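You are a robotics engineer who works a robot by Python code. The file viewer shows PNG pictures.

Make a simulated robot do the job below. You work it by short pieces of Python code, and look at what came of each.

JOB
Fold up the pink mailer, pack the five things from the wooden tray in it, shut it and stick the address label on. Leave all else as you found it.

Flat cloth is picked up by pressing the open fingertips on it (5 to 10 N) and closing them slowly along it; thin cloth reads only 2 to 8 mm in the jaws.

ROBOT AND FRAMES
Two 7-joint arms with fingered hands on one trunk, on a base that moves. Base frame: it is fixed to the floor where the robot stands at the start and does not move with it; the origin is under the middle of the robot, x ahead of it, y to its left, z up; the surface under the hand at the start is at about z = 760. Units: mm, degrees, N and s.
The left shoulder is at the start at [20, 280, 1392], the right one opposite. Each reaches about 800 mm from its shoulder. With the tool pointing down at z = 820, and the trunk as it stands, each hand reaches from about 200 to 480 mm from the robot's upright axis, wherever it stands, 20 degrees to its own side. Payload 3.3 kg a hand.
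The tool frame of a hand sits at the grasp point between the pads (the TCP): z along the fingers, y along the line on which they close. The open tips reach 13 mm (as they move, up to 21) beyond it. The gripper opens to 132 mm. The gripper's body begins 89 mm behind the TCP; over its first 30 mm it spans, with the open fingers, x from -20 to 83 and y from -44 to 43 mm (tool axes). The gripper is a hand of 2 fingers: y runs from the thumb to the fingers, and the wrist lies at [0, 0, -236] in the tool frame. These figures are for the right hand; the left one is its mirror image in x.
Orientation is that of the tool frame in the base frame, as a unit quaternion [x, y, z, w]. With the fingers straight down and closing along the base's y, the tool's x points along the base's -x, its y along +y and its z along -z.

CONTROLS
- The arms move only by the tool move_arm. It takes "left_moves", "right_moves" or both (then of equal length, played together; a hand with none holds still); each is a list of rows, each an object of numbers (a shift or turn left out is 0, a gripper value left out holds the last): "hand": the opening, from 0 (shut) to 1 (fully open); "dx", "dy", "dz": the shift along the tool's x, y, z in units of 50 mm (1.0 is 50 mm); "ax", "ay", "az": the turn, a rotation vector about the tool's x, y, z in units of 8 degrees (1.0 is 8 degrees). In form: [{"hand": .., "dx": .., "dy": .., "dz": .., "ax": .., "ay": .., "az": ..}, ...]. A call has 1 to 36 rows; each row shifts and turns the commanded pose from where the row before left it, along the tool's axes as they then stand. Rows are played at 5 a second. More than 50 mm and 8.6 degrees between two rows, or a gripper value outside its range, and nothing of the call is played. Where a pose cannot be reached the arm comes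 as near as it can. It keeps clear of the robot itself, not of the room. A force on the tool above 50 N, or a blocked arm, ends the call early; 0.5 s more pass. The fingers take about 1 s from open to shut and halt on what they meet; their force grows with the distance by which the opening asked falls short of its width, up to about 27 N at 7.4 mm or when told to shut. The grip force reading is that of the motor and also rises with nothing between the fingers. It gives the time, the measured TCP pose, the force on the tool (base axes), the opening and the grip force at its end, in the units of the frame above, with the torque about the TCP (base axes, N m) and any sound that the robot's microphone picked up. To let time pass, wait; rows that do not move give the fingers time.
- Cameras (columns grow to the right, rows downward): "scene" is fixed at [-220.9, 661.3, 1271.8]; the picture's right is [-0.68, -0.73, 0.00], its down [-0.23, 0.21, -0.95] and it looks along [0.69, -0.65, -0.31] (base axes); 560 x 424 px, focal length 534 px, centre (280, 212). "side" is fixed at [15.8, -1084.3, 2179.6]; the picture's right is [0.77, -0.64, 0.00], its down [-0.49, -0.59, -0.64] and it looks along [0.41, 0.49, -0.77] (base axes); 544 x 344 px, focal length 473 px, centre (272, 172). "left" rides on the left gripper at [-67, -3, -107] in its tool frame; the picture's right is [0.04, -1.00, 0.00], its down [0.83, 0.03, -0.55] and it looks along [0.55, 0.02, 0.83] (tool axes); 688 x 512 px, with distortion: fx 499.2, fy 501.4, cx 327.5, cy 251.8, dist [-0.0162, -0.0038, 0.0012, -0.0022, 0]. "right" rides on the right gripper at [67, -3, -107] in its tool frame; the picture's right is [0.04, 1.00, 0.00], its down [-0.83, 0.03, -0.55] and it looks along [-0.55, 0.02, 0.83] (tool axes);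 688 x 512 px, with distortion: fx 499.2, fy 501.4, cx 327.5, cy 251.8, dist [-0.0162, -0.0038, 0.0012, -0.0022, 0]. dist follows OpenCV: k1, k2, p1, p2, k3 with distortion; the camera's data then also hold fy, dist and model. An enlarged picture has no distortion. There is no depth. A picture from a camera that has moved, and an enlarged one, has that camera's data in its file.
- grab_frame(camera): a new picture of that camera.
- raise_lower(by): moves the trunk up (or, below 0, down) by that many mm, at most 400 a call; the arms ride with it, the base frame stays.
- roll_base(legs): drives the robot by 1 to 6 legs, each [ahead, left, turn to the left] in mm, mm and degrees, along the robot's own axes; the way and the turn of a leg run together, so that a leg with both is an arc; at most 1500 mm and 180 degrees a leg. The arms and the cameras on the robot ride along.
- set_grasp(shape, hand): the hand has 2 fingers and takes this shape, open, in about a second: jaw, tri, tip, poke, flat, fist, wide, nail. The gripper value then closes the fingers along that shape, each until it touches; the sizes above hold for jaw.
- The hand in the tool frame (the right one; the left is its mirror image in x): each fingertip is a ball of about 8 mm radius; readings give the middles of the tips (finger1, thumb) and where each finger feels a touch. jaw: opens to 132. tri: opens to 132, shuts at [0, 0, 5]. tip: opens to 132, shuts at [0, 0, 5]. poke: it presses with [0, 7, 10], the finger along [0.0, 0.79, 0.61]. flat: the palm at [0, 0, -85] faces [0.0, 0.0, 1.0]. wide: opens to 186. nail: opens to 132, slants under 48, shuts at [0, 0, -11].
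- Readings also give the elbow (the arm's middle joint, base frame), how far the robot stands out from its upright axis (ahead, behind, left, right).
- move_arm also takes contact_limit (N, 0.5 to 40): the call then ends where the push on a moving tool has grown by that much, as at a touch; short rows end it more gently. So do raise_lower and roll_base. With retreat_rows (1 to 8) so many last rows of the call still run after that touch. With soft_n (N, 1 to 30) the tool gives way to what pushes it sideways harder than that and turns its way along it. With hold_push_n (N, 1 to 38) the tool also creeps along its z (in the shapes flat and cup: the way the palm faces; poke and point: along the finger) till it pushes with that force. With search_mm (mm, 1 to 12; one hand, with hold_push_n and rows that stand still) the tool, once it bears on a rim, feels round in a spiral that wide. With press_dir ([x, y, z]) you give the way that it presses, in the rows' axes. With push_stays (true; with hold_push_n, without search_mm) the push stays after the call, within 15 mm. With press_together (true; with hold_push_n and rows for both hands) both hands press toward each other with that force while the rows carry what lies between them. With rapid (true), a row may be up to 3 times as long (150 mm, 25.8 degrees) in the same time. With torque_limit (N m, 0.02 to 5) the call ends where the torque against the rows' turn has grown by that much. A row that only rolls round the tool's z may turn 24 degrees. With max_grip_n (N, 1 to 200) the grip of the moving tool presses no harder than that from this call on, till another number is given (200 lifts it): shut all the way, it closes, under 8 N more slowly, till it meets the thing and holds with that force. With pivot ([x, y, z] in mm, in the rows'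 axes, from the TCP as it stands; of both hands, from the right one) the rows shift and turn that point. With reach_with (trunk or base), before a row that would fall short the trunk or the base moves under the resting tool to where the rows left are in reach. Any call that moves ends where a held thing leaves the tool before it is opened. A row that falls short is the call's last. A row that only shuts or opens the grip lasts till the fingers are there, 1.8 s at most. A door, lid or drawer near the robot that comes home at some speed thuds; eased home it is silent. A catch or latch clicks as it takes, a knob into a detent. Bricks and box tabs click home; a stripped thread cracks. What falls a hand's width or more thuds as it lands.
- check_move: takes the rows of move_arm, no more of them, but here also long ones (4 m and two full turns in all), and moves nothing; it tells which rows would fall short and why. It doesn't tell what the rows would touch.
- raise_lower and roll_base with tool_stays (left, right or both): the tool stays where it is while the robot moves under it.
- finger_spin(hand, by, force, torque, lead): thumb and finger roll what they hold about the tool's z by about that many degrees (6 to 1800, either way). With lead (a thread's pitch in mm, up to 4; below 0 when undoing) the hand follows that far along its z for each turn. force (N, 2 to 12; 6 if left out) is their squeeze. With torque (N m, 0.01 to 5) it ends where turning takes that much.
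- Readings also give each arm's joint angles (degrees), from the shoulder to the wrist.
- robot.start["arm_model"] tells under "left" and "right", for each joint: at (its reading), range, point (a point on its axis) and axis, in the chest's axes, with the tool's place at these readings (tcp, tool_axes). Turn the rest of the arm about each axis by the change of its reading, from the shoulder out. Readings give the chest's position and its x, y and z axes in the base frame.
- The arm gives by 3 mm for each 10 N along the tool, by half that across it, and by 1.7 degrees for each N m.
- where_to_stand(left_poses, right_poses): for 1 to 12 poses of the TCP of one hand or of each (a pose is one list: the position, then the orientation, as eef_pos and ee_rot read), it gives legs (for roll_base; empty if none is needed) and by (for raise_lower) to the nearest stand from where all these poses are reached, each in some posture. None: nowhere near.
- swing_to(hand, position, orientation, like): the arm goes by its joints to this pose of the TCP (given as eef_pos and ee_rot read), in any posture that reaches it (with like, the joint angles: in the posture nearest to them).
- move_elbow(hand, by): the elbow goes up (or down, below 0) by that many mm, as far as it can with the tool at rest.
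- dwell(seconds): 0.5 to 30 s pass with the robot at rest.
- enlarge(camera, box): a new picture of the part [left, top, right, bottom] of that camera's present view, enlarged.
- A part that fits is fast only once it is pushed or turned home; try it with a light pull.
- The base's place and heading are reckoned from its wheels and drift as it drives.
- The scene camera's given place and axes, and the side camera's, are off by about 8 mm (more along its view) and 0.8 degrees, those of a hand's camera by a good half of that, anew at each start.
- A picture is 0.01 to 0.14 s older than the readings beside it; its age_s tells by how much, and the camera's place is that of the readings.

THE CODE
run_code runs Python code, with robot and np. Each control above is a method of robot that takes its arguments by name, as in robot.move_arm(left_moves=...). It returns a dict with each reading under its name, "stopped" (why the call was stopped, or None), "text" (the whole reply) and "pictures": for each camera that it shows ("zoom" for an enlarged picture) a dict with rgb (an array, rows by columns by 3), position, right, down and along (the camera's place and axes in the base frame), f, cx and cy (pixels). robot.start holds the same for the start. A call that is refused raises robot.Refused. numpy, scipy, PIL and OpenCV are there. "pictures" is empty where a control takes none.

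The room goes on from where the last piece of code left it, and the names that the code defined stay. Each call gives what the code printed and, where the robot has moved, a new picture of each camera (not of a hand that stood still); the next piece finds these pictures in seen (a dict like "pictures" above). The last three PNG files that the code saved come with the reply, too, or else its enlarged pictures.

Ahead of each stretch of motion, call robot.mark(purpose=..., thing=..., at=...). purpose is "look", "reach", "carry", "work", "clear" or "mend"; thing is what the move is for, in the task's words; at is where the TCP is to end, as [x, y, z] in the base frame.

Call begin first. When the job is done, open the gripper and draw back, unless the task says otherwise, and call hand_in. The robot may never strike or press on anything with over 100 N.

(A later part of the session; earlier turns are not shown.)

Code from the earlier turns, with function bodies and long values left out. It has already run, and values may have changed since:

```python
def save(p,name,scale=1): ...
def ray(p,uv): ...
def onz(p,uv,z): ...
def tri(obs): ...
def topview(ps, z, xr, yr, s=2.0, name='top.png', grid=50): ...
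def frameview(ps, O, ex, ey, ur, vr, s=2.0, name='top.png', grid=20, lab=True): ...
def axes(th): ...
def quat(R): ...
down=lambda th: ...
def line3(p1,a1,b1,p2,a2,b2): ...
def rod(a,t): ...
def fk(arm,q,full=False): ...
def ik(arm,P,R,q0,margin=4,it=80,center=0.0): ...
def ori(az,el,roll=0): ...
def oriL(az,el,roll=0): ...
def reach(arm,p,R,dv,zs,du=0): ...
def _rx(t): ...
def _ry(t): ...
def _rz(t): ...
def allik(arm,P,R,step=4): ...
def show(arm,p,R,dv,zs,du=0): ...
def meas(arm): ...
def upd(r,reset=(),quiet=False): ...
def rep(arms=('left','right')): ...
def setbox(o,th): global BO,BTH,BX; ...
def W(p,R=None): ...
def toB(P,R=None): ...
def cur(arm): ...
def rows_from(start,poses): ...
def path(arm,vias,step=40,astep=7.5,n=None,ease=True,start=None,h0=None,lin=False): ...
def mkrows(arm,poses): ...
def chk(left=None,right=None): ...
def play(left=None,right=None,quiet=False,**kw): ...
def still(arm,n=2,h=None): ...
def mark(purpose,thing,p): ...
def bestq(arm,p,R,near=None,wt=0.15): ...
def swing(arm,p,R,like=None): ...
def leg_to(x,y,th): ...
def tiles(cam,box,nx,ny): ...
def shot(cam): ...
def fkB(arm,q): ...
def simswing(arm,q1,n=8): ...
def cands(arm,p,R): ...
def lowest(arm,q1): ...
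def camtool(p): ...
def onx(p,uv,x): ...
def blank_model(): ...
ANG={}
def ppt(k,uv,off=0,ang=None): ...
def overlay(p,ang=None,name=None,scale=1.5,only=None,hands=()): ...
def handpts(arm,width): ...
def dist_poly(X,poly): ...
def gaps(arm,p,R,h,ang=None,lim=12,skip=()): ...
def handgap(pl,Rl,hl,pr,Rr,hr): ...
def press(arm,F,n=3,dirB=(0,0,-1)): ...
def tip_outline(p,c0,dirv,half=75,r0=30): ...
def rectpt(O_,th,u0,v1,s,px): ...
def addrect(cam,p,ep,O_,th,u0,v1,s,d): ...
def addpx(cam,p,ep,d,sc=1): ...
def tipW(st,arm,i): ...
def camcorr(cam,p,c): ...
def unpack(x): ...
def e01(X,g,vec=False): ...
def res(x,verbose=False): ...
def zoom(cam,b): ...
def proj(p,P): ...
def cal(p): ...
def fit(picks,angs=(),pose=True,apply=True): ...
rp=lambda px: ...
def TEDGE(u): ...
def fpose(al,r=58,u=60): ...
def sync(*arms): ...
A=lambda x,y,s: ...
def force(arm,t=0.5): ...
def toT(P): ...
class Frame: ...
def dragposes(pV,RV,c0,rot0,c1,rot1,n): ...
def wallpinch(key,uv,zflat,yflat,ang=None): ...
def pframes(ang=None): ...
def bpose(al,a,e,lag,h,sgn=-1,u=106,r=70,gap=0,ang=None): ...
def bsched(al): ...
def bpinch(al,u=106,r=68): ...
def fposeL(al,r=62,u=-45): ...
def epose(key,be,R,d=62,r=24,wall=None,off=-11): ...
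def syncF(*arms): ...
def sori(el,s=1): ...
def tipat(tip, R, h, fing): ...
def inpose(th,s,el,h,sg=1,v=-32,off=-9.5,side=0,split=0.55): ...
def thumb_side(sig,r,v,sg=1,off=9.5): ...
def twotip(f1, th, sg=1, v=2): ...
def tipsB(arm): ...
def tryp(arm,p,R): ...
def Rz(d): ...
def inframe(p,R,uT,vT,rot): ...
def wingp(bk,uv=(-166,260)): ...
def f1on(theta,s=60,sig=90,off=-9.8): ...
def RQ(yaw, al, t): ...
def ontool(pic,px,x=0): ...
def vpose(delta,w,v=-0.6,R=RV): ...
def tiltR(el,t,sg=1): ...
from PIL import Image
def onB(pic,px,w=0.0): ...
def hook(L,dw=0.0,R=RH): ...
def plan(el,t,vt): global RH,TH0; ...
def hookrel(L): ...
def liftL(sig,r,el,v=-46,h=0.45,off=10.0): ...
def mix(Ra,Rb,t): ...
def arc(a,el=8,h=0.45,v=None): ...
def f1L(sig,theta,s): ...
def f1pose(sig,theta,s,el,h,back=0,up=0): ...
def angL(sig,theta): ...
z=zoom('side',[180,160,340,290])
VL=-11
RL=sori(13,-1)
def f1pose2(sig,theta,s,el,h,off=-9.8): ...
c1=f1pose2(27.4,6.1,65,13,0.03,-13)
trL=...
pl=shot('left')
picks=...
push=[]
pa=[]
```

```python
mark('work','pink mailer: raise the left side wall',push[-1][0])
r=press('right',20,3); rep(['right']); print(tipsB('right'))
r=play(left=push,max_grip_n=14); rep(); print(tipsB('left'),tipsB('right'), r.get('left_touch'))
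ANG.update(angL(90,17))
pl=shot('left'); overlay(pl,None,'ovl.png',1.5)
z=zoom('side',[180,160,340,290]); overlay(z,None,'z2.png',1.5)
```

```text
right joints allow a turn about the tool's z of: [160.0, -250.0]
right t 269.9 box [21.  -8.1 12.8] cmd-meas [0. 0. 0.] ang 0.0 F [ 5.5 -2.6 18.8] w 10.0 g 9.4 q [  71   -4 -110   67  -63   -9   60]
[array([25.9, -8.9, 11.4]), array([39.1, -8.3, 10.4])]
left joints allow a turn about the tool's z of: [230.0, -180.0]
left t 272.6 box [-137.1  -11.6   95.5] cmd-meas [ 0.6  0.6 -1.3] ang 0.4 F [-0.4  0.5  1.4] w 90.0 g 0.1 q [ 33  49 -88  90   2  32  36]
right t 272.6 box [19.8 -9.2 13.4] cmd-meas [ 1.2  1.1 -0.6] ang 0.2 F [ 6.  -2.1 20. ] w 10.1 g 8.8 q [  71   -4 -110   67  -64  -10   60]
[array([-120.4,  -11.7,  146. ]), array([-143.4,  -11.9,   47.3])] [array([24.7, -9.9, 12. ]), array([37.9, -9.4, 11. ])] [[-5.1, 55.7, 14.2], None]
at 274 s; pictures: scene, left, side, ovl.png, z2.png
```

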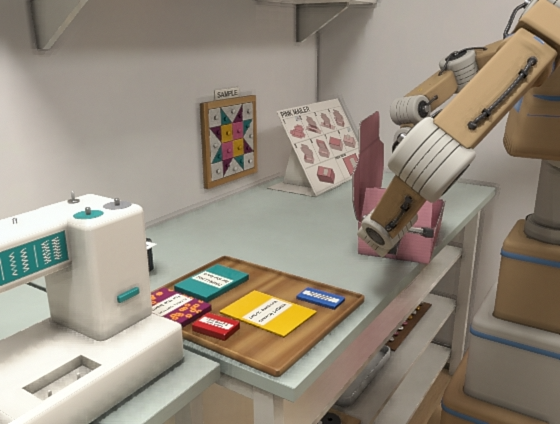

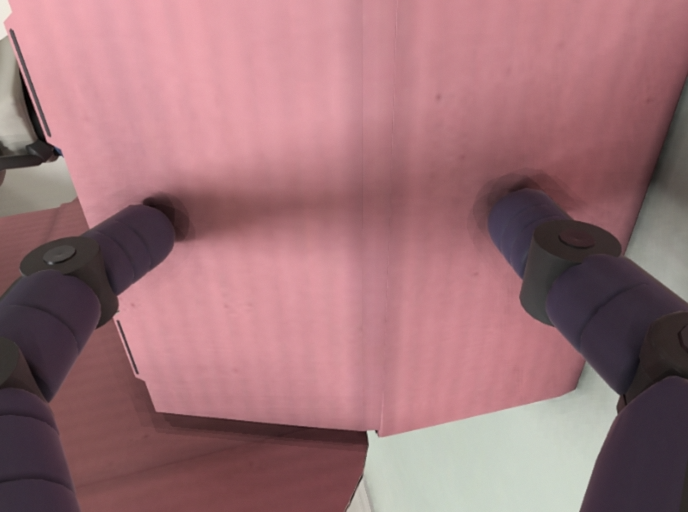

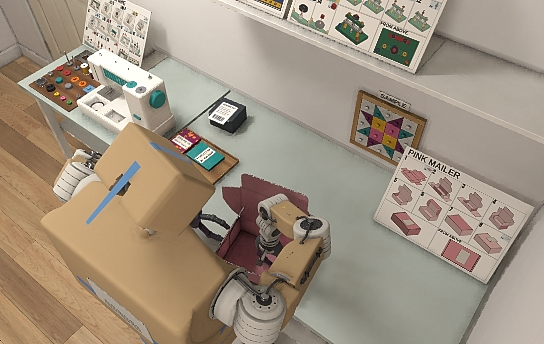

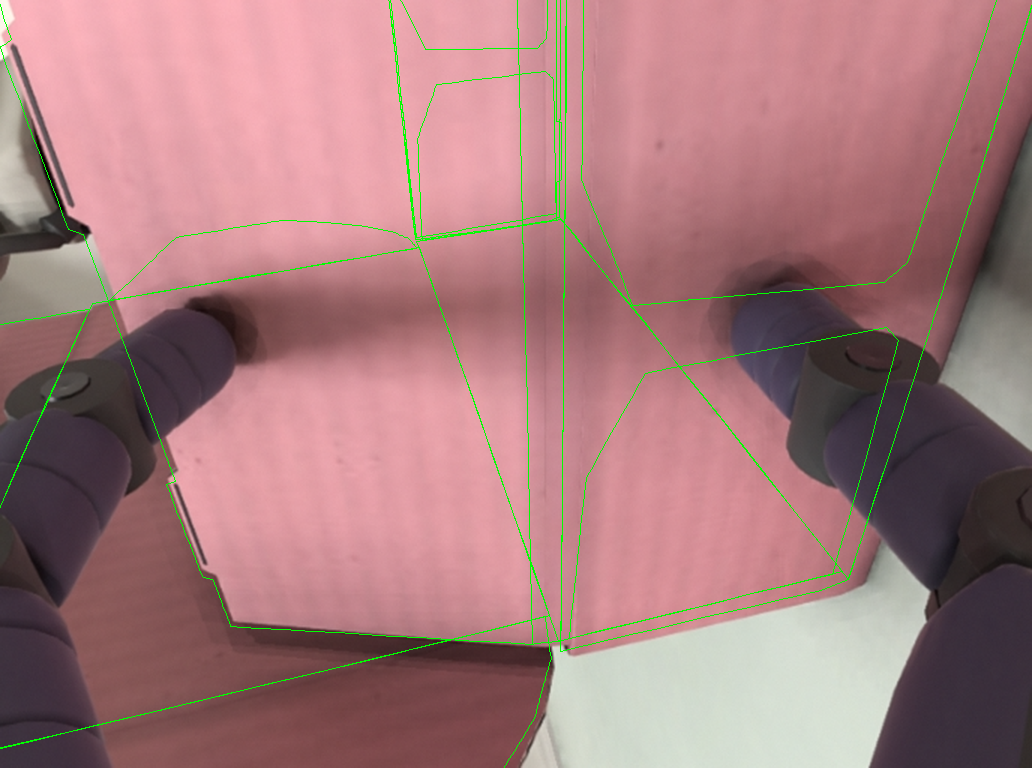

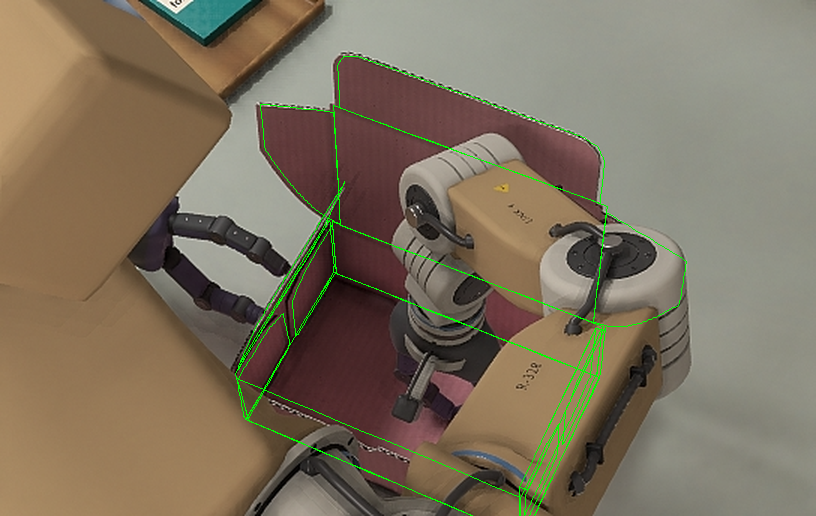

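```python
picks=[(pl,A(570,656,1.5),'sideL',(-207.3,83),-1.0),(pl,A(866,583,1.5),'sideL',(-129,81.5),-1.0),(pl,A(233,622,1.5),'inL',(-289.1,76),-1.0),(pl,A(206,572,1.5),'inL',(-291.5,58.5),-1.0),(pl,A(171,482,1.5),'inL',(-291.5,29),-1.0),
 (pl,A(69,218,1.5),'inL',(-291.5,-28.5),-1.0),(pl,A(5,38,1.5),'inL',(-291.5,-58),-1.0)]
fit(picks,angs=('sideL','inL'),pose=True,apply=False)
fit(picks,angs=('inL',),pose=True,apply=True); rep(); print(tipsB('left'),tipsB('right'))
overlay(pl,None,'ovl.png',1.5)
```

```text
shift [-2.3 -0.5  0.9] {'sideL': 90.1, 'inL': 12.8} res [1.3 2.  0.4 0.5 1.3 0.3 1. ]
shift [-2.2 -0.6  0.8] {'inL': 12.9} res [1.3 2.  0.4 0.5 1.3 0.3 1. ]
left t 272.6 box [-135.    -9.1   95.5] cmd-meas [ 0.6  0.6 -1.3] ang 0.4 F [-0.4  0.5  1.4] w 90.0 g 0.1 q [ 33  49 -88  90   2  32  36]
right t 272.6 box [22.  -8.9 13.4] cmd-meas [ 1.2  1.1 -0.6] ang 0.2 F [ 6.  -2.2 20. ] w 10.1 g 8.8 q [  71   -4 -110   67  -64  -10   60]
[array([-118.3,   -9.4,  146. ]), array([-141.3,   -9.2,   47.3])] [array([26.8, -9.7, 12. ]), array([40.1, -9.3, 11. ])]
at 274 s; pictures: ovl.png
```

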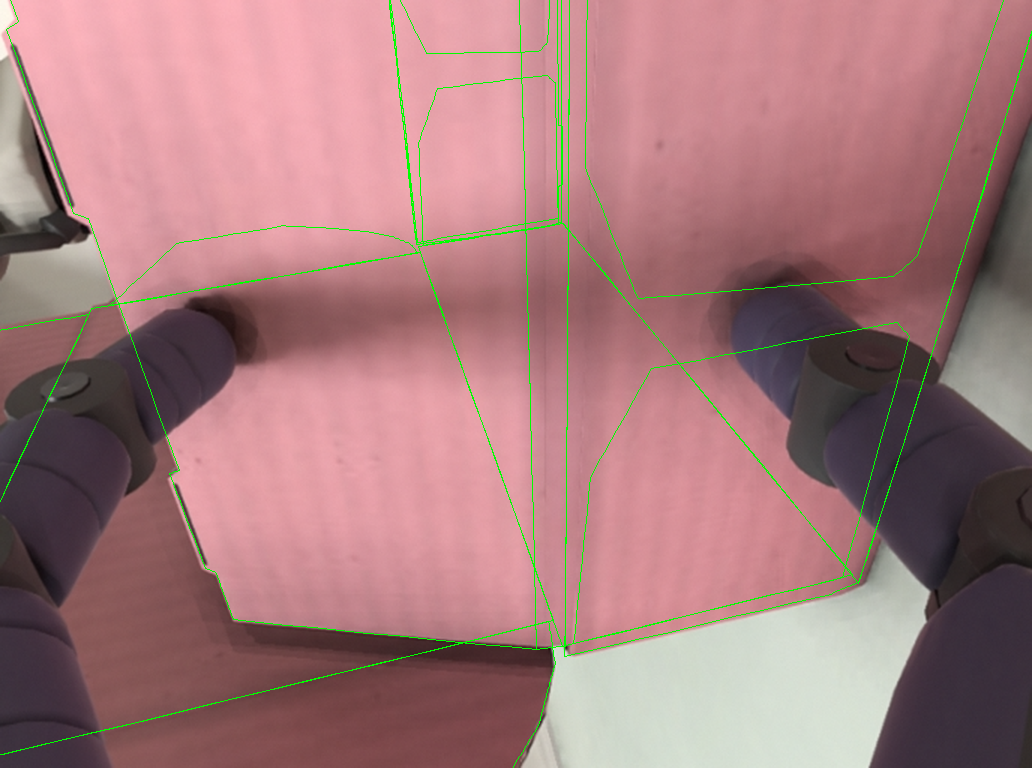

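```python
VL=-8.5
roll=[];pa=[]
for theta in (24,34,46,58,71,84,98,112,125,137,148,158,166,172):
    s=np.interp(theta,[20,180],[57,52]); q=f1L(90,theta,s)
    tb=(128.5+np.interp(theta,[20,70,105,180],[13,11.5,8.5,8.0]),np.interp(theta,[20,100,180],[46,33,30]))
    p,R,h,el=twotip((-q[0],q[1]),tb,-1,VL); roll.append((p,R,h)); pa.append(angL(90,theta))
pA,RA=cur('right')
for q,an in zip(roll,pa):
    print(round(an['stripL']+an['inL']),np.round(q[0]),round(np.degrees(np.arctan2(-q[1][2,2],q[1][0,2]))),round(q[2],2),gaps('left',*q,ang=an,lim=4),handgap(*q,pA,RA,0)[0],gaps('right',pA,RA,0,ang=an,lim=25,skip=('base','table','front','back','sideR','inR','stripR','feR','beR')))
chk(left=roll)
```

```text
24 [-132.   -8.   94.] 17 0.63 {'sideL': (3.6, 't2.5'), 'inL': (0.4, 'f2.5')} 86.3 {'table': (1.1, 't2.5')}
34 [-127.   -8.   92.] 22 0.64 {'sideL': (3.4, 't2.5'), 'inL': (0.3, 'f2.5')} 76.5 {'table': (1.1, 't2.5')}
46 [-121.   -8.   88.] 29 0.64 {'sideL': (3.0, 't2.5'), 'inL': (0.3, 'f2.5')} 65.4 {'table': (1.1, 't2.5')}
58 [-116.   -8.   84.] 35 0.63 {'sideL': (2.7, 't2.5'), 'inL': (0.3, 'f2.5')} 55.8 {'table': (1.1, 't2.5')}
71 [-112.   -8.   78.] 41 0.61 {'sideL': (2.2, 't2.5'), 'inL': (0.3, 'f2.5')} 48.8 {'table': (1.1, 't2.5')}
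84 [-108.   -8.   71.] 47 0.58 {'feL': (3.9, 't2.5'), 'sideL': (1.1, 't2.5'), 'inL': (0.3, 'f2.5')} 42.7 {'table': (1.1, 't2.5')}
98 [-106.   -8.   63.] 53 0.53 {'feL': (2.8, 't2.5'), 'sideL': (-0.0, 't2.5'), 'inL': (0.3, 'f2.5')} 37.3 {'inL': (24.0, 'f0.4'), 'table': (1.1, 't2.5')}
112 [-106.   -8.   56.] 60 0.46 {'feL': (2.1, 't2.5'), 'sideL': (-0.7, 't2.5'), 'inL': (0.4, 'f2.5')} 35.1 {'table': (1.1, 't2.5')}
125 [-107.   -8.   50.] 67 0.4 {'feL': (2.1, 't2.5'), 'sideL': (-0.7, 't2.5'), 'inL': (0.4, 'f2.5')} 36.8 {'table': (1.1, 't2.5')}
137 [-109.   -8.   45.] 74 0.33 {'feL': (2.0, 't2.5'), 'sideL': (-0.8, 't2.5'), 'inL': (0.5, 'f2.5')} 39.2 {'table': (1.1, 't2.5')}
148 [-112.   -8.   41.] 79 0.27 {'feL': (1.9, 't2.5'), 'sideL': (-0.9, 't2.5'), 'inL': (0.6, 'f2.5')} 38.1 {'table': (1.1, 't2.5')}
158 [-115.   -8.   38.] 85 0.21 {'feL': (1.8, 't2.5'), 'sideL': (-1.0, 't2.5'), 'inL': (0.7, 'f2.5')} 36.7 {'table': (1.1, 't2.5')}
166 [-118.   -8.   36.] 89 0.15 {'feL': (1.8, 't2.5'), 'sideL': (-1.0, 't2.5'), 'inL': (0.8, 'f2.5')} 36.4 {'table': (1.1, 't2.5')}
172 [-120.   -8.   35.] 92 0.12 {'feL': (1.8, 't2.5'), 'sideL': (-1.0, 't2.5'), 'inL': (0.9, 'f2.5')} 36.7 {'table': (1.1, 't2.5')}
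left_moves 14 every row is in reach
left fingertips at the last pose, as now bent (base frame): [[456.0, -381.0, 790.0], [411.0, -294.0, 794.0]]
at 276 s; pictures: scene, side
```

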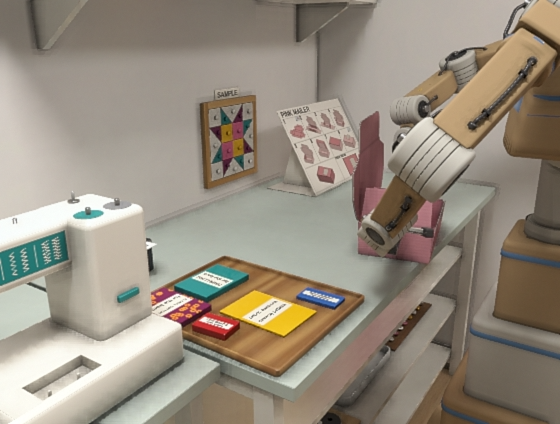

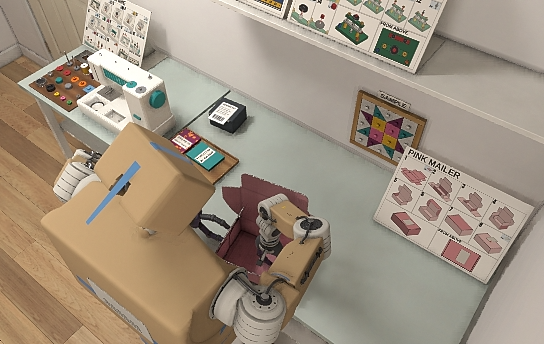

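```python
roll=[]
for theta in (24,34,46,58,71,84,98,112,125,137,148,158,166,172):
    s=np.interp(theta,[20,180],[57,51]); q=f1L(90,theta,s)
    tb=(128.5+np.interp(theta,[20,70,105,180],[13,11.5,8.5,8.0]),np.interp(theta,[20,100,180],[46,32,27]))
    p,R,h,el=twotip((-q[0],q[1]),tb,-1,VL); roll.append((p,R,h))
print(el)
mark('work','pink mailer: roll the left inner wall over',roll[-1][0])
r=play(left=roll); rep(); print(tipsB('left'),tipsB('right'), r.get('left_touch'))
ANG.update(sideL=90,stripL=65,inL=107,feL=90,beL=90)
pl=shot('left'); overlay(pl,None,'ovl.png',1.5)
z=zoom('scene',[330,160,460,280]); overlay(z,None,'z.png',1.5)
```

```text
85.71808701264747
STOPPED: stopped in row 14 (left hand): the held thing left the tool; the commanded pose is now the measured one
left joints allow a turn about the tool's z of: [280.0, -90.0]|stopped in row 14 (left hand): the held thing left the tool; the commanded pose is now the measured one
left t 279.6 box [-117.5   -8.8   35.6] cmd-meas [0. 0. 0.] ang 0.0 F [ 2.6 -0.6  0.4] w 35.5 g 6.9 q [ 66  13 -96  92 -71 -25  88]
right t 279.6 box [22.1 -8.9 13.3] cmd-meas [ 1.1  1.  -0.5] ang 0.3 F [ 6.3 -1.2 19. ] w 10.0 g 8.5 q [  72   -4 -110   68  -64  -10   60]
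[array([-92.6,  -8.3,  34.7]), array([-138.8,   -9.3,   29.3])] [array([26.9, -9.7, 11.9]), array([40.2, -9.3, 10.8])] [[0.4, 18.8, 7.8], [-0.1, -16.1, 3.7]]
at 281 s; pictures: scene, left, side, ovl.png, z.png
```

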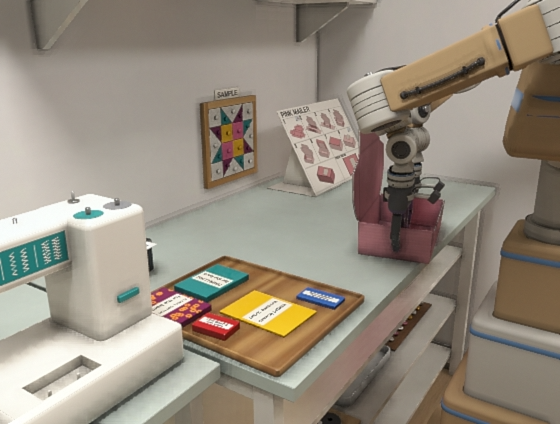

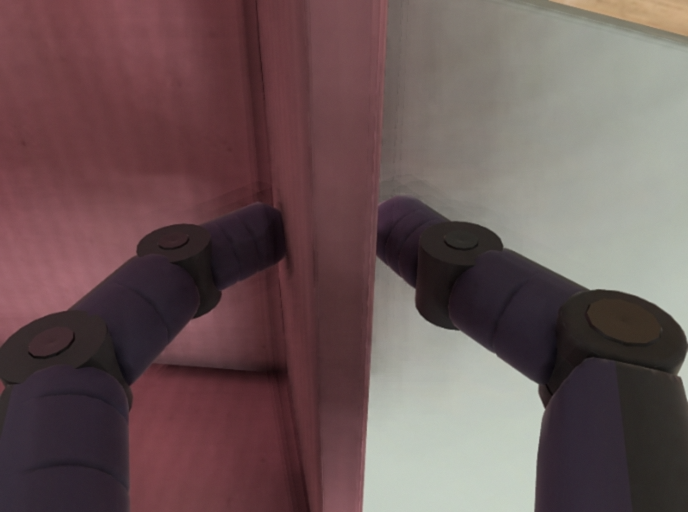

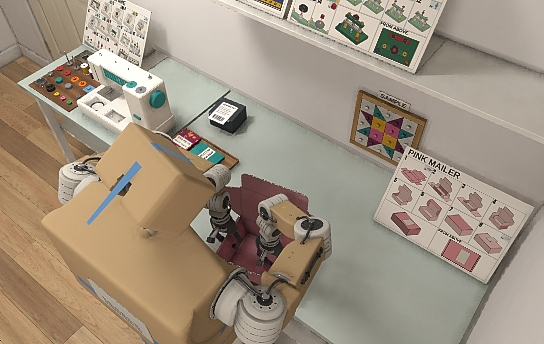

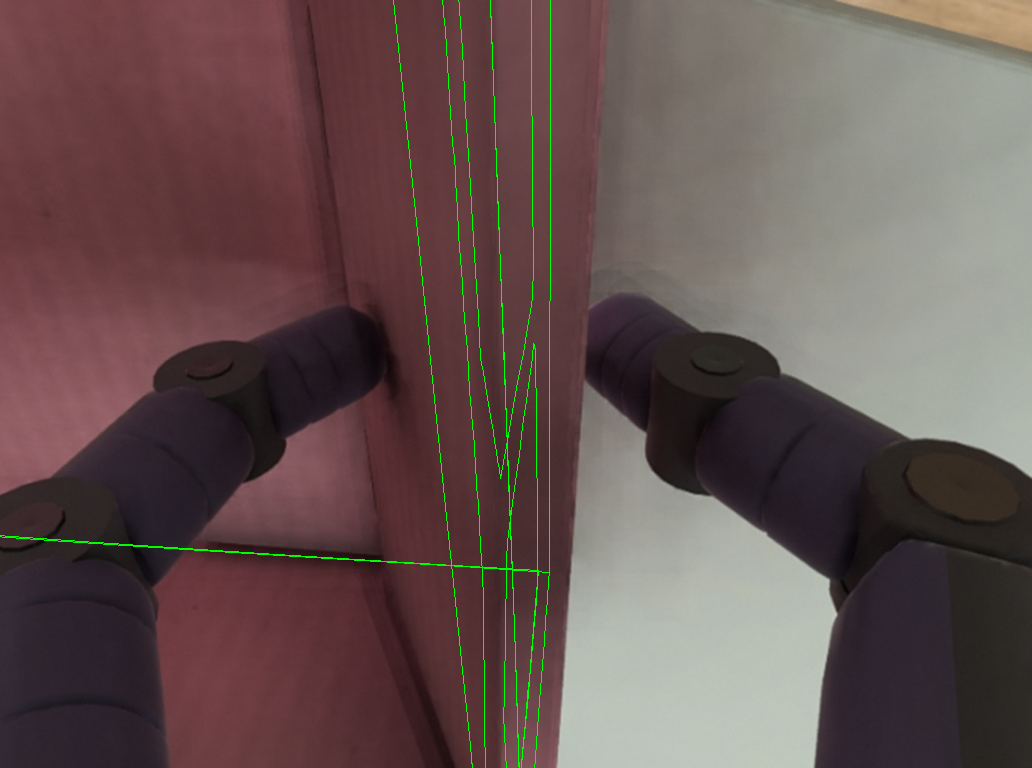

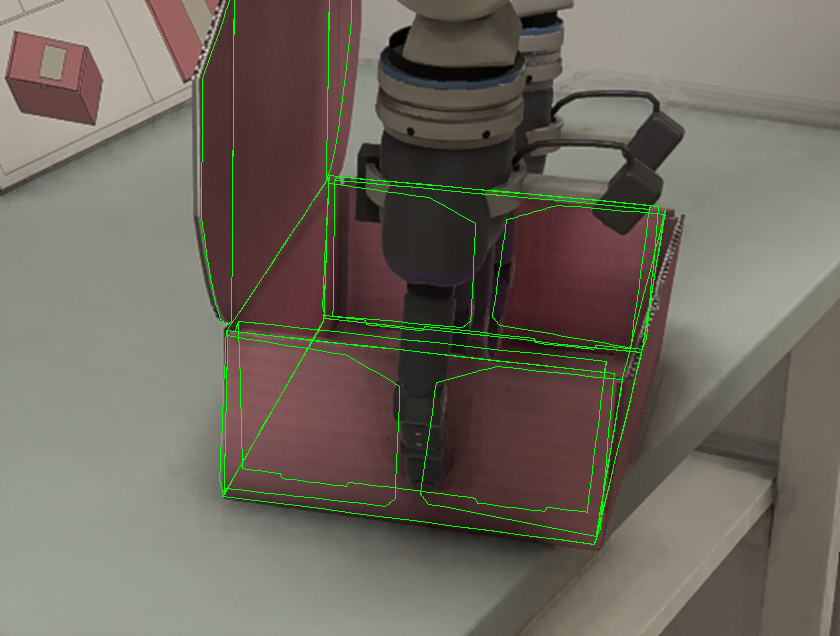

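```python
p,R=cur('left'); RLv=sori(88,-1)
tr=[(np.array([-120.5,-8.5,34.5]),mix(R,RLv,.5),0.08),(np.array([-123.5,-8.5,33.5]),RLv,0.03),(np.array([-125.2,-8.5,33.]),RLv,0.0),(np.array([-125.2,-8.5,33.]),RLv,0.0)]
mark('work','pink mailer: press the left inner wall against the ears',tr[-1][0])
r=play(left=tr,max_grip_n=18); rep(); print(tipsB('left'),tipsB('right'), r.get('left_touch'))
ANG.update(stripL=68,inL=112)
pl=shot('left'); overlay(pl,None,'ovl.png',1.5)
z=zoom('scene',[330,160,460,280]); overlay(z,None,'z.png',1.5)
```

```text
left joints allow a turn about the tool's z of: [280.0, -80.0]
left t 282.4 box [-124.7   -9.1   33.6] cmd-meas [-0.5  0.6 -0.6] ang 0.5 F [ 3.6 -0.3  1.9] w 22.4 g 18.5 q [  70    9 -103   90  -71  -20   92]
right t 282.4 box [22.1 -9.1 12.5] cmd-meas [1.1 1.2 0.3] ang 0.5 F [ 3.9 -0.4 18.9] w 9.9 g 9.3 q [  72   -4 -110   68  -63  -10   60]
[array([-106.9,   -9.2,   30.1]), array([-140.4,   -8.9,   29. ])] [array([26.2, -9.1, 11.5]), array([38.8, -9.3, 10.2])] [[0.1, 12.0, 5.0], [0.2, -10.0, 3.8]]
at 283 s; pictures: scene, left, side, ovl.png, z.png
```

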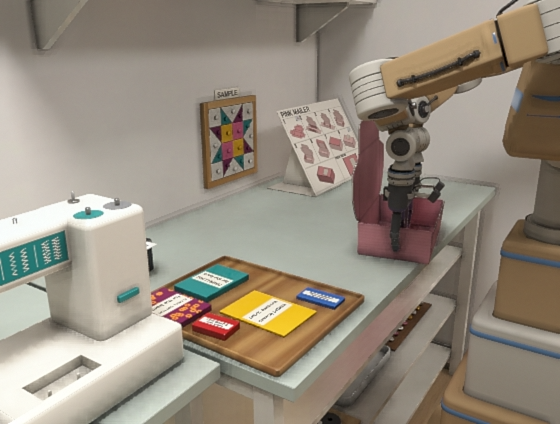

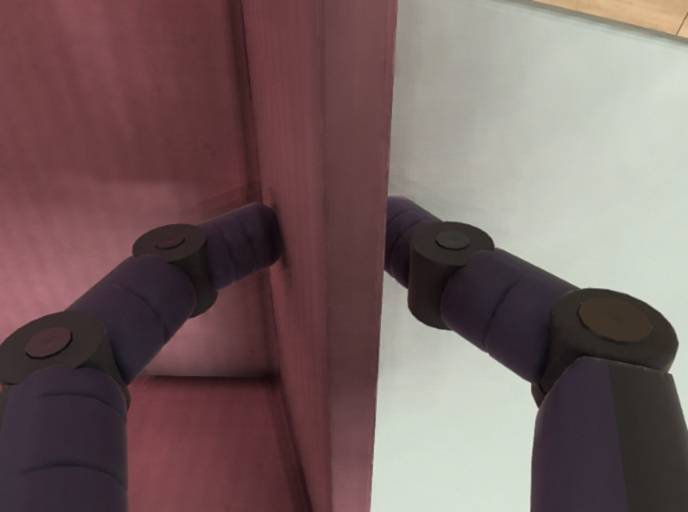

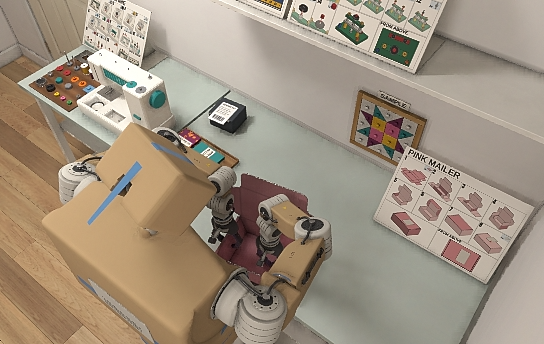

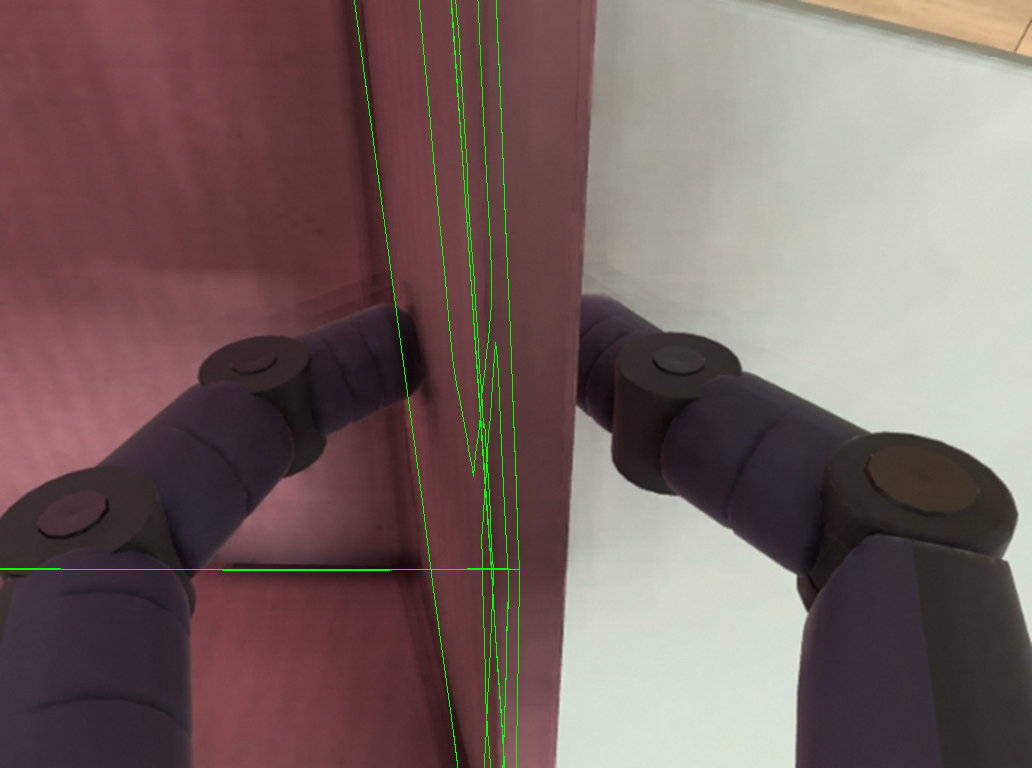

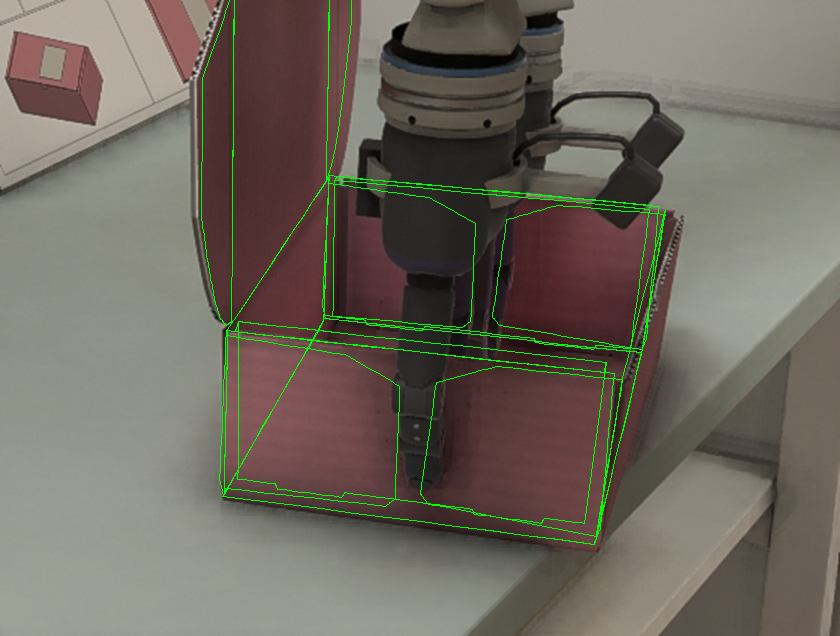

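```python
tr=[(np.array([-122.5,-8.5,33.]),RLv,0.0),(np.array([-120.5,-8.5,33.]),RLv,0.0),(np.array([-120.5,-8.5,33.]),RLv,0.0),(np.array([-120.5,-8.5,33.]),RLv,0.0)]
r=play(left=tr,max_grip_n=25); rep(); print(tipsB('left'),tipsB('right'), r.get('left_touch'), r.get('left_mean force'))
pl=shot('left'); overlay(pl,None,'ovl.png',1.5)
z=zoom('scene',[330,160,460,280]); overlay(z,None,'z.png',1.5)
```

```text
left joints allow a turn about the tool's z of: [280.0, -80.0]
left t 286.3 box [-122.5   -8.    35.9] cmd-meas [ 2.  -0.5 -2.9] ang 0.3 F [-3.4 -0.3  3.9] w 22.3 g 24.9 q [  70    8 -103   89  -71  -20   92]
right t 286.3 box [21.9 -9.2 12.5] cmd-meas [1.2 1.3 0.3] ang 0.4 F [ 3.6 -0.5 18.7] w 9.9 g 8.9 q [  72   -4 -110   68  -63  -10   60]
[array([-105.5,   -8.1,   33.5]), array([-138.2,   -7.8,   31.4])] [array([26.1, -9.1, 11.5]), array([38.7, -9.3, 10.3])] [[-0.4, 11.2, 4.4], [-0.7, -11.1, 4.0]] [-1.95, 3.13, 3.8]
at 288 s; pictures: scene, side, ovl.png, z.png
```

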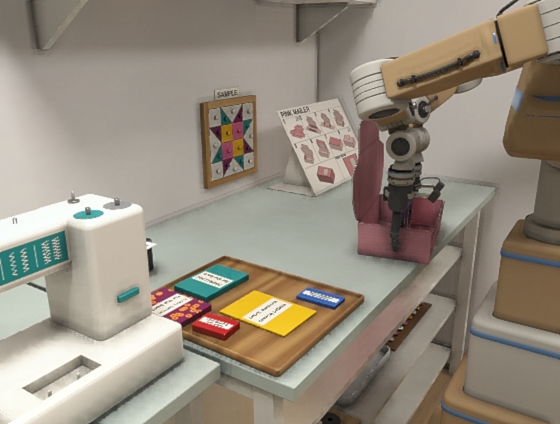

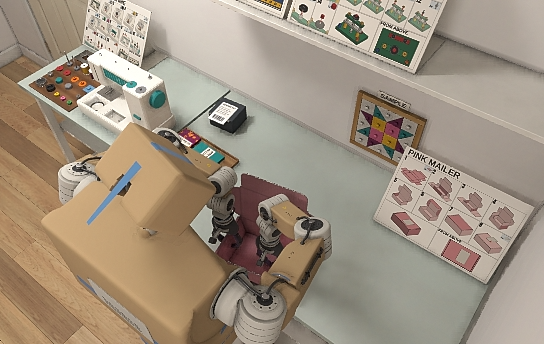

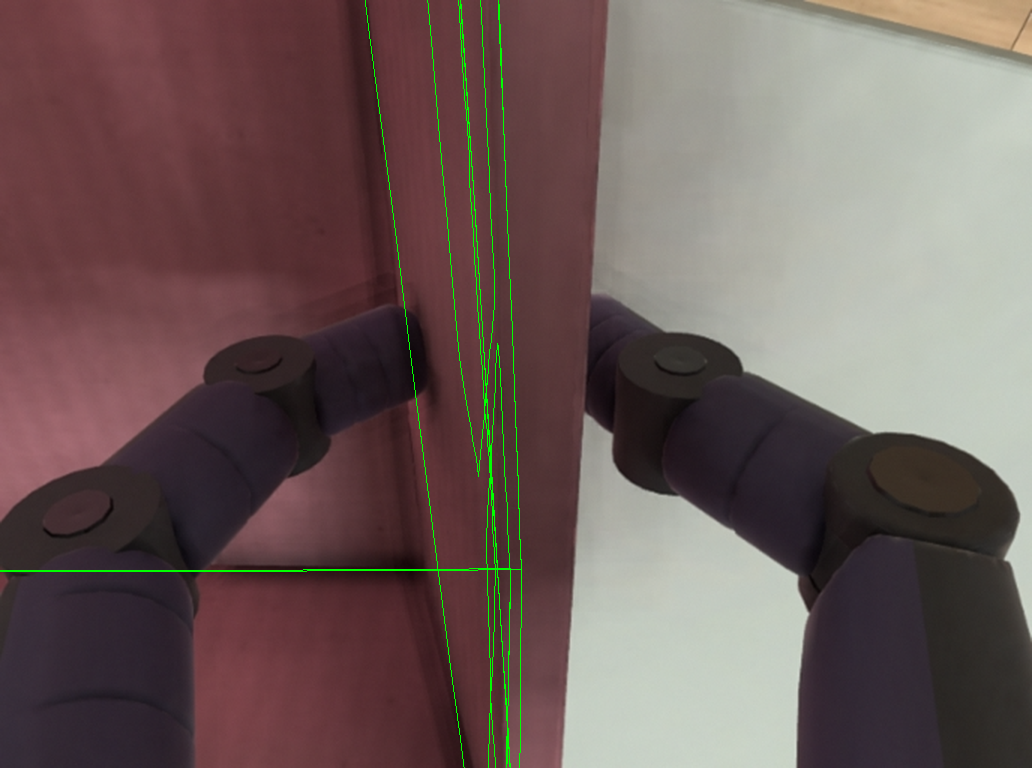

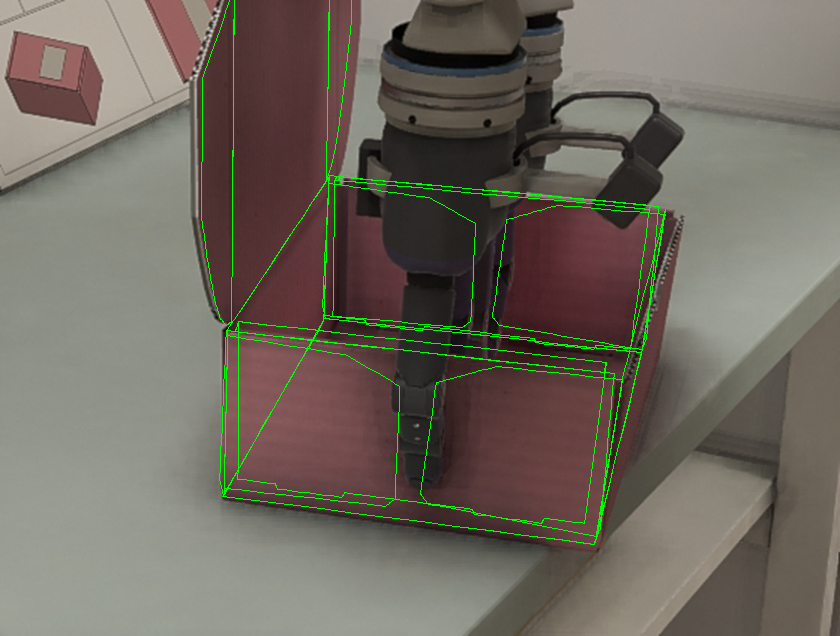

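```python
def bright(a,g=0.7): 
    a=a.astype(float); lo,hi=np.percentile(a,0.5),np.percentile(a,99.5); return (np.clip((a-lo)/(hi-lo),0,1)**g*255).astype(np.uint8)
z1=zoom('side',[200,205,275,275]); Image.fromarray(bright(z1['rgb'])).resize((1000,int(1000*z1['rgb'].shape[0]/z1['rgb'].shape[1])),Image.BICUBIC).save('a.png')
pl=shot('left'); a=pl['rgb'][:,180:420]; Image.fromarray(bright(a[:,:190],0.9)).resize((570,1024),Image.BICUBIC).save('b.png')
z3=zoom('scene',[350,205,450,270]); Image.fromarray(bright(z3['rgb'])).resize((1100,int(1100*z3['rgb'].shape[0]/z3['rgb'].shape[1])),Image.BICUBIC).save('c.png')
print(np.round(toB(np.array(pl['position'])),1))
```

```text
[-131.9  -74.   142.8]
at 291 s; pictures: a.png, b.png, c.png
```

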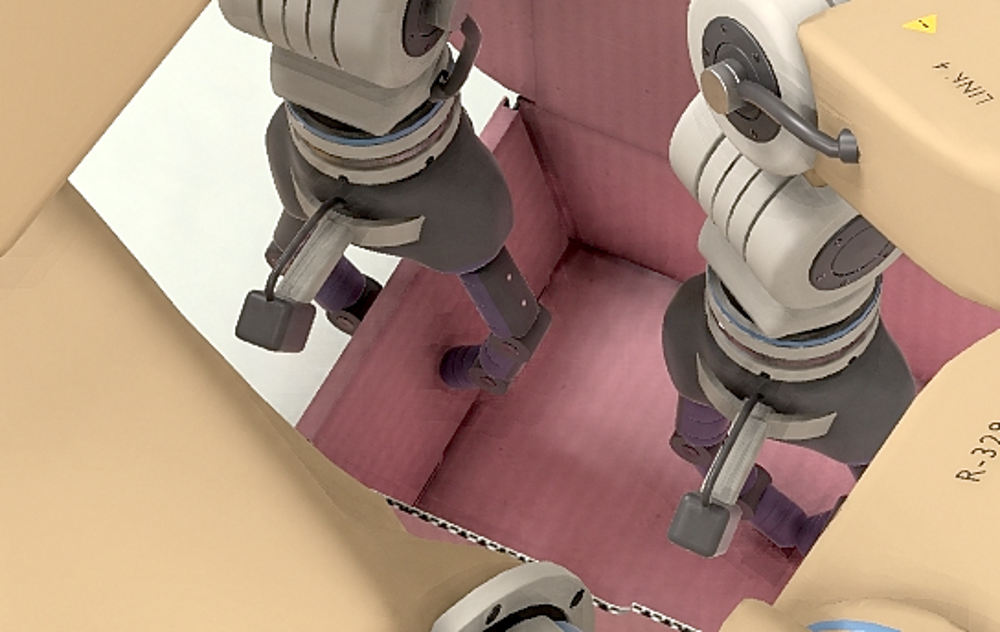

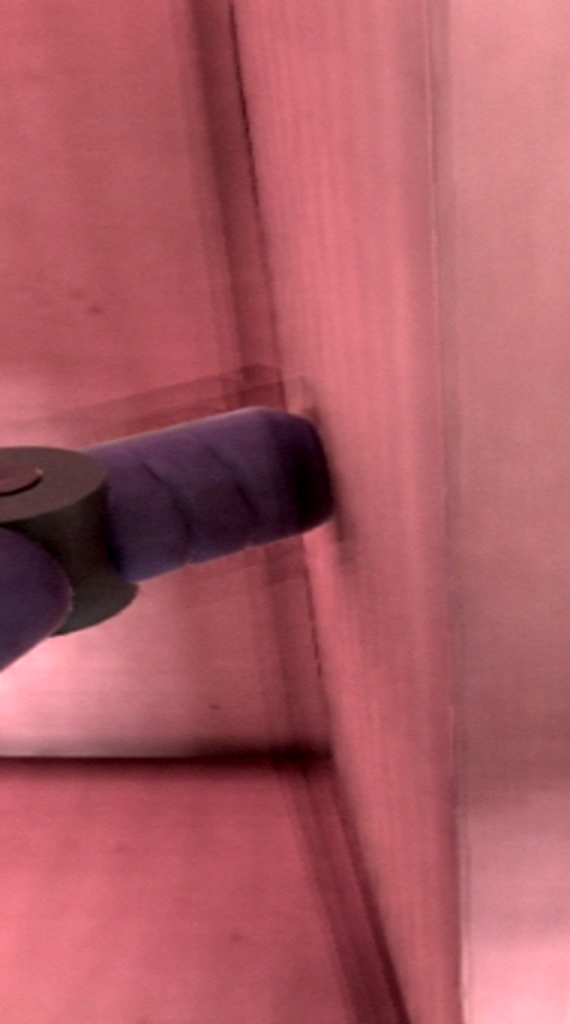

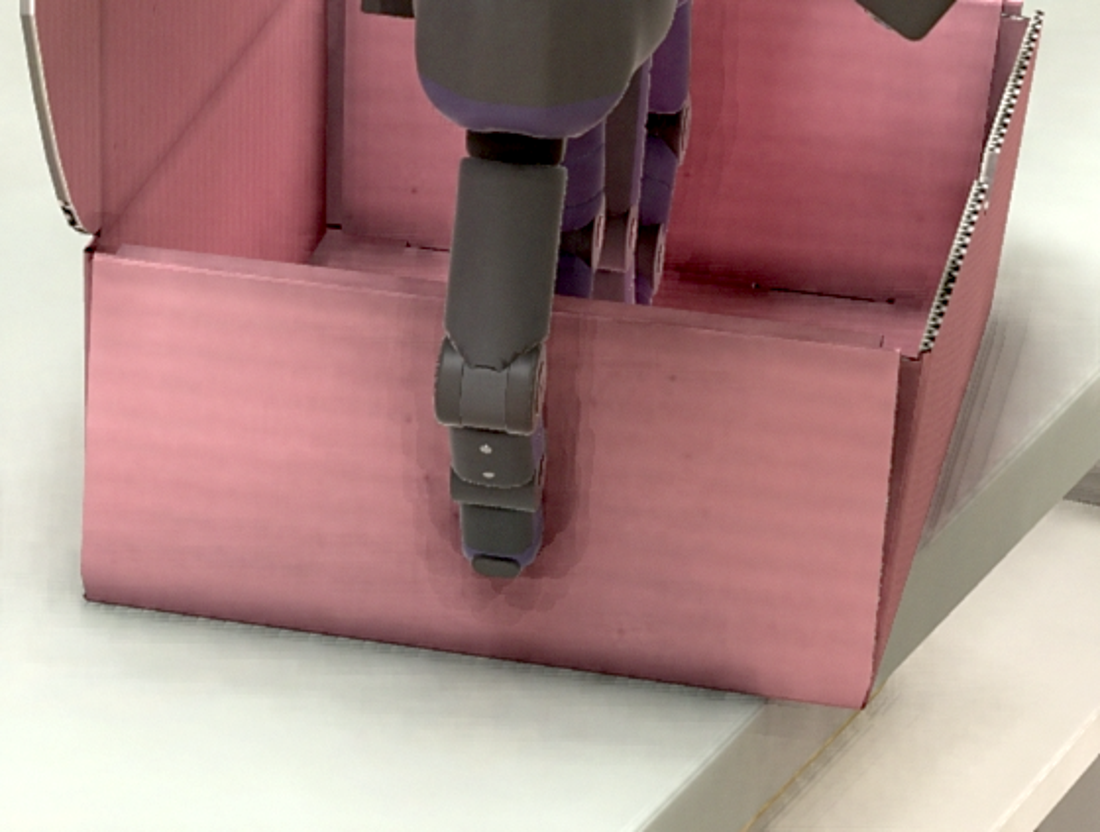

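```python
s3=1100/z3['rgb'].shape[1]; s1=1000/z1['rgb'].shape[1]
def Bp(x,y): return (180+(x+0.5)/3-0.5,(y+0.5)/2-0.5)
ANG.update(sideL=86,stripL=90,inL=80)
picks=[(z3,A(92,252,s3),'sideL',(-207.3,83),-0.9),(z3,A(898,352,s3),'sideL',(-207.3,-83),-0.9),(z3,A(85,598,s3),'sideL',(-128.5,82),-0.9),(z3,A(866,707,s3),'sideL',(-128.5,-82),-0.9),
 (z3,A(880,337,s3),'stripL',(-214.2,-79),-0.9),(z3,A(924,352,s3),'front',(-125.7,-159.8)),(z3,A(1038,12,s3),'front',(125.7,-159.8)),
 (z1,A(570,240,s1),'inL',(-289.1,76),-0.9),(z1,A(518,108,s1),'stripL',(-214.2,79),-0.9),
 (pl,Bp(232,3),'inL',(-289.1,-58.5),-0.9),(pl,Bp(258,205),'inL',(-289.1,-28.5),-0.9),(pl,Bp(305,565),'inL',(-289.1,28.5),-0.9),(pl,Bp(320,675),'inL',(-289.1,58.5),-0.9),(pl,Bp(333,755),'inL',(-289.1,76),-0.9)]
fit(picks[:7],angs=('sideL','stripL','front'),pose=True,apply=False)
fit(picks,angs=('sideL','stripL','inL','front'),pose=True,apply=False)
fit(picks,angs=('sideL','stripL','inL','front'),pose=False,apply=False)
for px in [(232,3),(258,205),(305,565),(320,675),(333,755)]: print([onB(pl,np.array(Bp(*px)),w) for w in (0,4,8)])
for px in [(606,0),(585,384),(562,767),(497,0),(505,384),(515,767)]: print(px,[onB(pl,np.array(A(*px,1.5)),w) for w in (76,80,84)])
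```

```text
shift [-3.9 -3.9 -1.5] {'sideL': 90.1, 'stripL': 99.1, 'front': 84.6} res [0.8 0.2 0.3 1.  0.5 0.2 0.8]
shift [-3.9 -4.1 -1.5] {'sideL': 89.8, 'stripL': 107.1, 'inL': 60.4, 'front': 84.8} res [0.8 0.1 0.3 1.  1.2 0.3 0.8 2.2 1.8 2.1 3.1 0.7 2.8 0.3]
shift [-0. -0. -0.] {'sideL': 88.4, 'stripL': 122.0, 'inL': 47.4, 'front': 81.8} res [0.9 1.4 0.8 2.4 1.4 3.9 3.6 2.6 1.9 2.8 4.1 0.7 2.9 1.2]
[array([-107.7,  -57.7,    0. ]), array([-108.4,  -58.1,    4. ]), array([-109. ,  -58.6,    8. ])]
[array([-106.9,  -31.3,    0. ]), array([-107.6,  -32.5,    4. ]), array([-108.3,  -33.7,    8. ])]
[array([-105.2,   33.4,    0. ]), array([-105.9,   30.3,    4. ]), array([-106.7,   27.3,    8. ])]
[array([-104.5,   60. ,    0. ]), array([-105.3,   56.2,    4. ]), array([-106.1,   52.5,    8. ])]
[array([-104.3,   82.3,    0. ]), array([-105.1,   77.9,    4. ]), array([-105.8,   73.6,    8. ])]
(606, 0) [array([-138.4,  -65.8,   76. ]), array([-138. ,  -66.3,   80. ]), array([-137.6,  -66.8,   84. ])]
(585, 384) [array([-137.5,  -28.7,   76. ]), array([-137.1,  -31.4,   80. ]), array([-136.8,  -34.1,   84. ])]
(562, 767) [array([-135.6,   46.4,   76. ]), array([-135.4,   39.2,   80. ]), array([-135.1,   32. ,   84. ])]
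(497, 0) [array([-129.6,  -66.1,   76. ]), array([-129.7,  -66.6,   80. ]), array([-129.9,  -67.1,   84. ])]
(505, 384) [array([-128.9,  -28.9,   76. ]), array([-129.1,  -31.6,   80. ]), array([-129.2,  -34.3,   84. ])]
(515, 767) [array([-127.9,   46.5,   76. ]), array([-128.1,   39.3,   80. ]), array([-128.4,   32.1,   84. ])]
at 291 s; pictures: none, as the robot has not moved
```

```python
fit(picks,angs=('sideL','stripL','inL','front'),pose=True,apply=True); ANG['sideL']=90
rep(); print(tipsB('left'))
p,R=cur('left'); print(p)
RL2=sori(92,-1)
tr=[(p+[0,0,0],R,0.0),(p+[0,0,-5],mix(R,RL2,.3),0.0),(p+[0.5,0,-11],mix(R,RL2,.6),0.0),(p+[1,0,-16],RL2,0.0),(p+[1,0,-18],RL2,0.0)]
print([gaps('left',q[0],q[1],0.15,lim=5) for q in tr[-1:]]); chk(left=tr)
mark('work','pink mailer: left inner wall, pinch lower',tr[-1][0])
r=play(left=tr,max_grip_n=7); rep(); print(tipsB('left'), r.get('left_touch'))
pl=shot('left'); overlay(pl,None,'ovl.png',1.5)
```

```text
shift [-3.9 -4.1 -1.5] {'sideL': 89.8, 'stripL': 107.1, 'inL': 60.4, 'front': 84.8} res [0.8 0.1 0.3 1.  1.2 0.3 0.8 2.2 1.8 2.1 3.1 0.7 2.8 0.3]
left t 286.3 box [-118.4   -7.1   35.9] cmd-meas [ 2.  -0.5 -2.9] ang 0.3 F [-3.4 -0.4  3.9] w 22.3 g 24.9 q [  70    8 -103   89  -71  -20   92]
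right t 286.3 box [26.  -4.4 12.5] cmd-meas [1.2 1.3 0.3] ang 0.4 F [ 3.6 -0.4 18.7] w 9.9 g 8.9 q [  72   -4 -110   68  -63  -10   60]
[array([-101.4,   -6.8,   33.5]), array([-134.1,   -7.3,   31.4])]
[-116.41385159   -7.5619106    33.        ]
[{'base': (1.1, 'f2.5'), 'feL': (-1.0, 't2.5'), 'sideL': (-3.8, 't2.5'), 'inL': (0.5, 'f2.5'), 'table': (3.1, 'f2.5')}]
left_moves 5 every row is in reach
left fingertips at the last pose, as now bent (base frame): [[441.0, -351.0, 774.0], [428.0, -323.0, 775.0]]
left joints allow a turn about the tool's z of: [280.0, -90.0]
left t 294.8 box [-117.5   -6.4   19.5] cmd-meas [ 2.1 -1.2 -4.5] ang 0.3 F [-3.2 -0.1 10.3] w 25.1 g 6.7 q [  70    2 -105   80  -73  -18   89]
right t 294.8 box [26.  -4.3 12.4] cmd-meas [1.1 1.2 0.4] ang 0.4 F [ 4.6  0.6 20.1] w 10.0 g 8.5 q [  71   -4 -110   68  -63  -10   60]
[array([-101.6,   -6.1,   16. ]), array([-136.8,   -5.9,   16.2])] [[0.1, 10.6, 4.2], [0.4, -13.7, 4.8]]
at 295 s; pictures: scene, left, side, ovl.png
```

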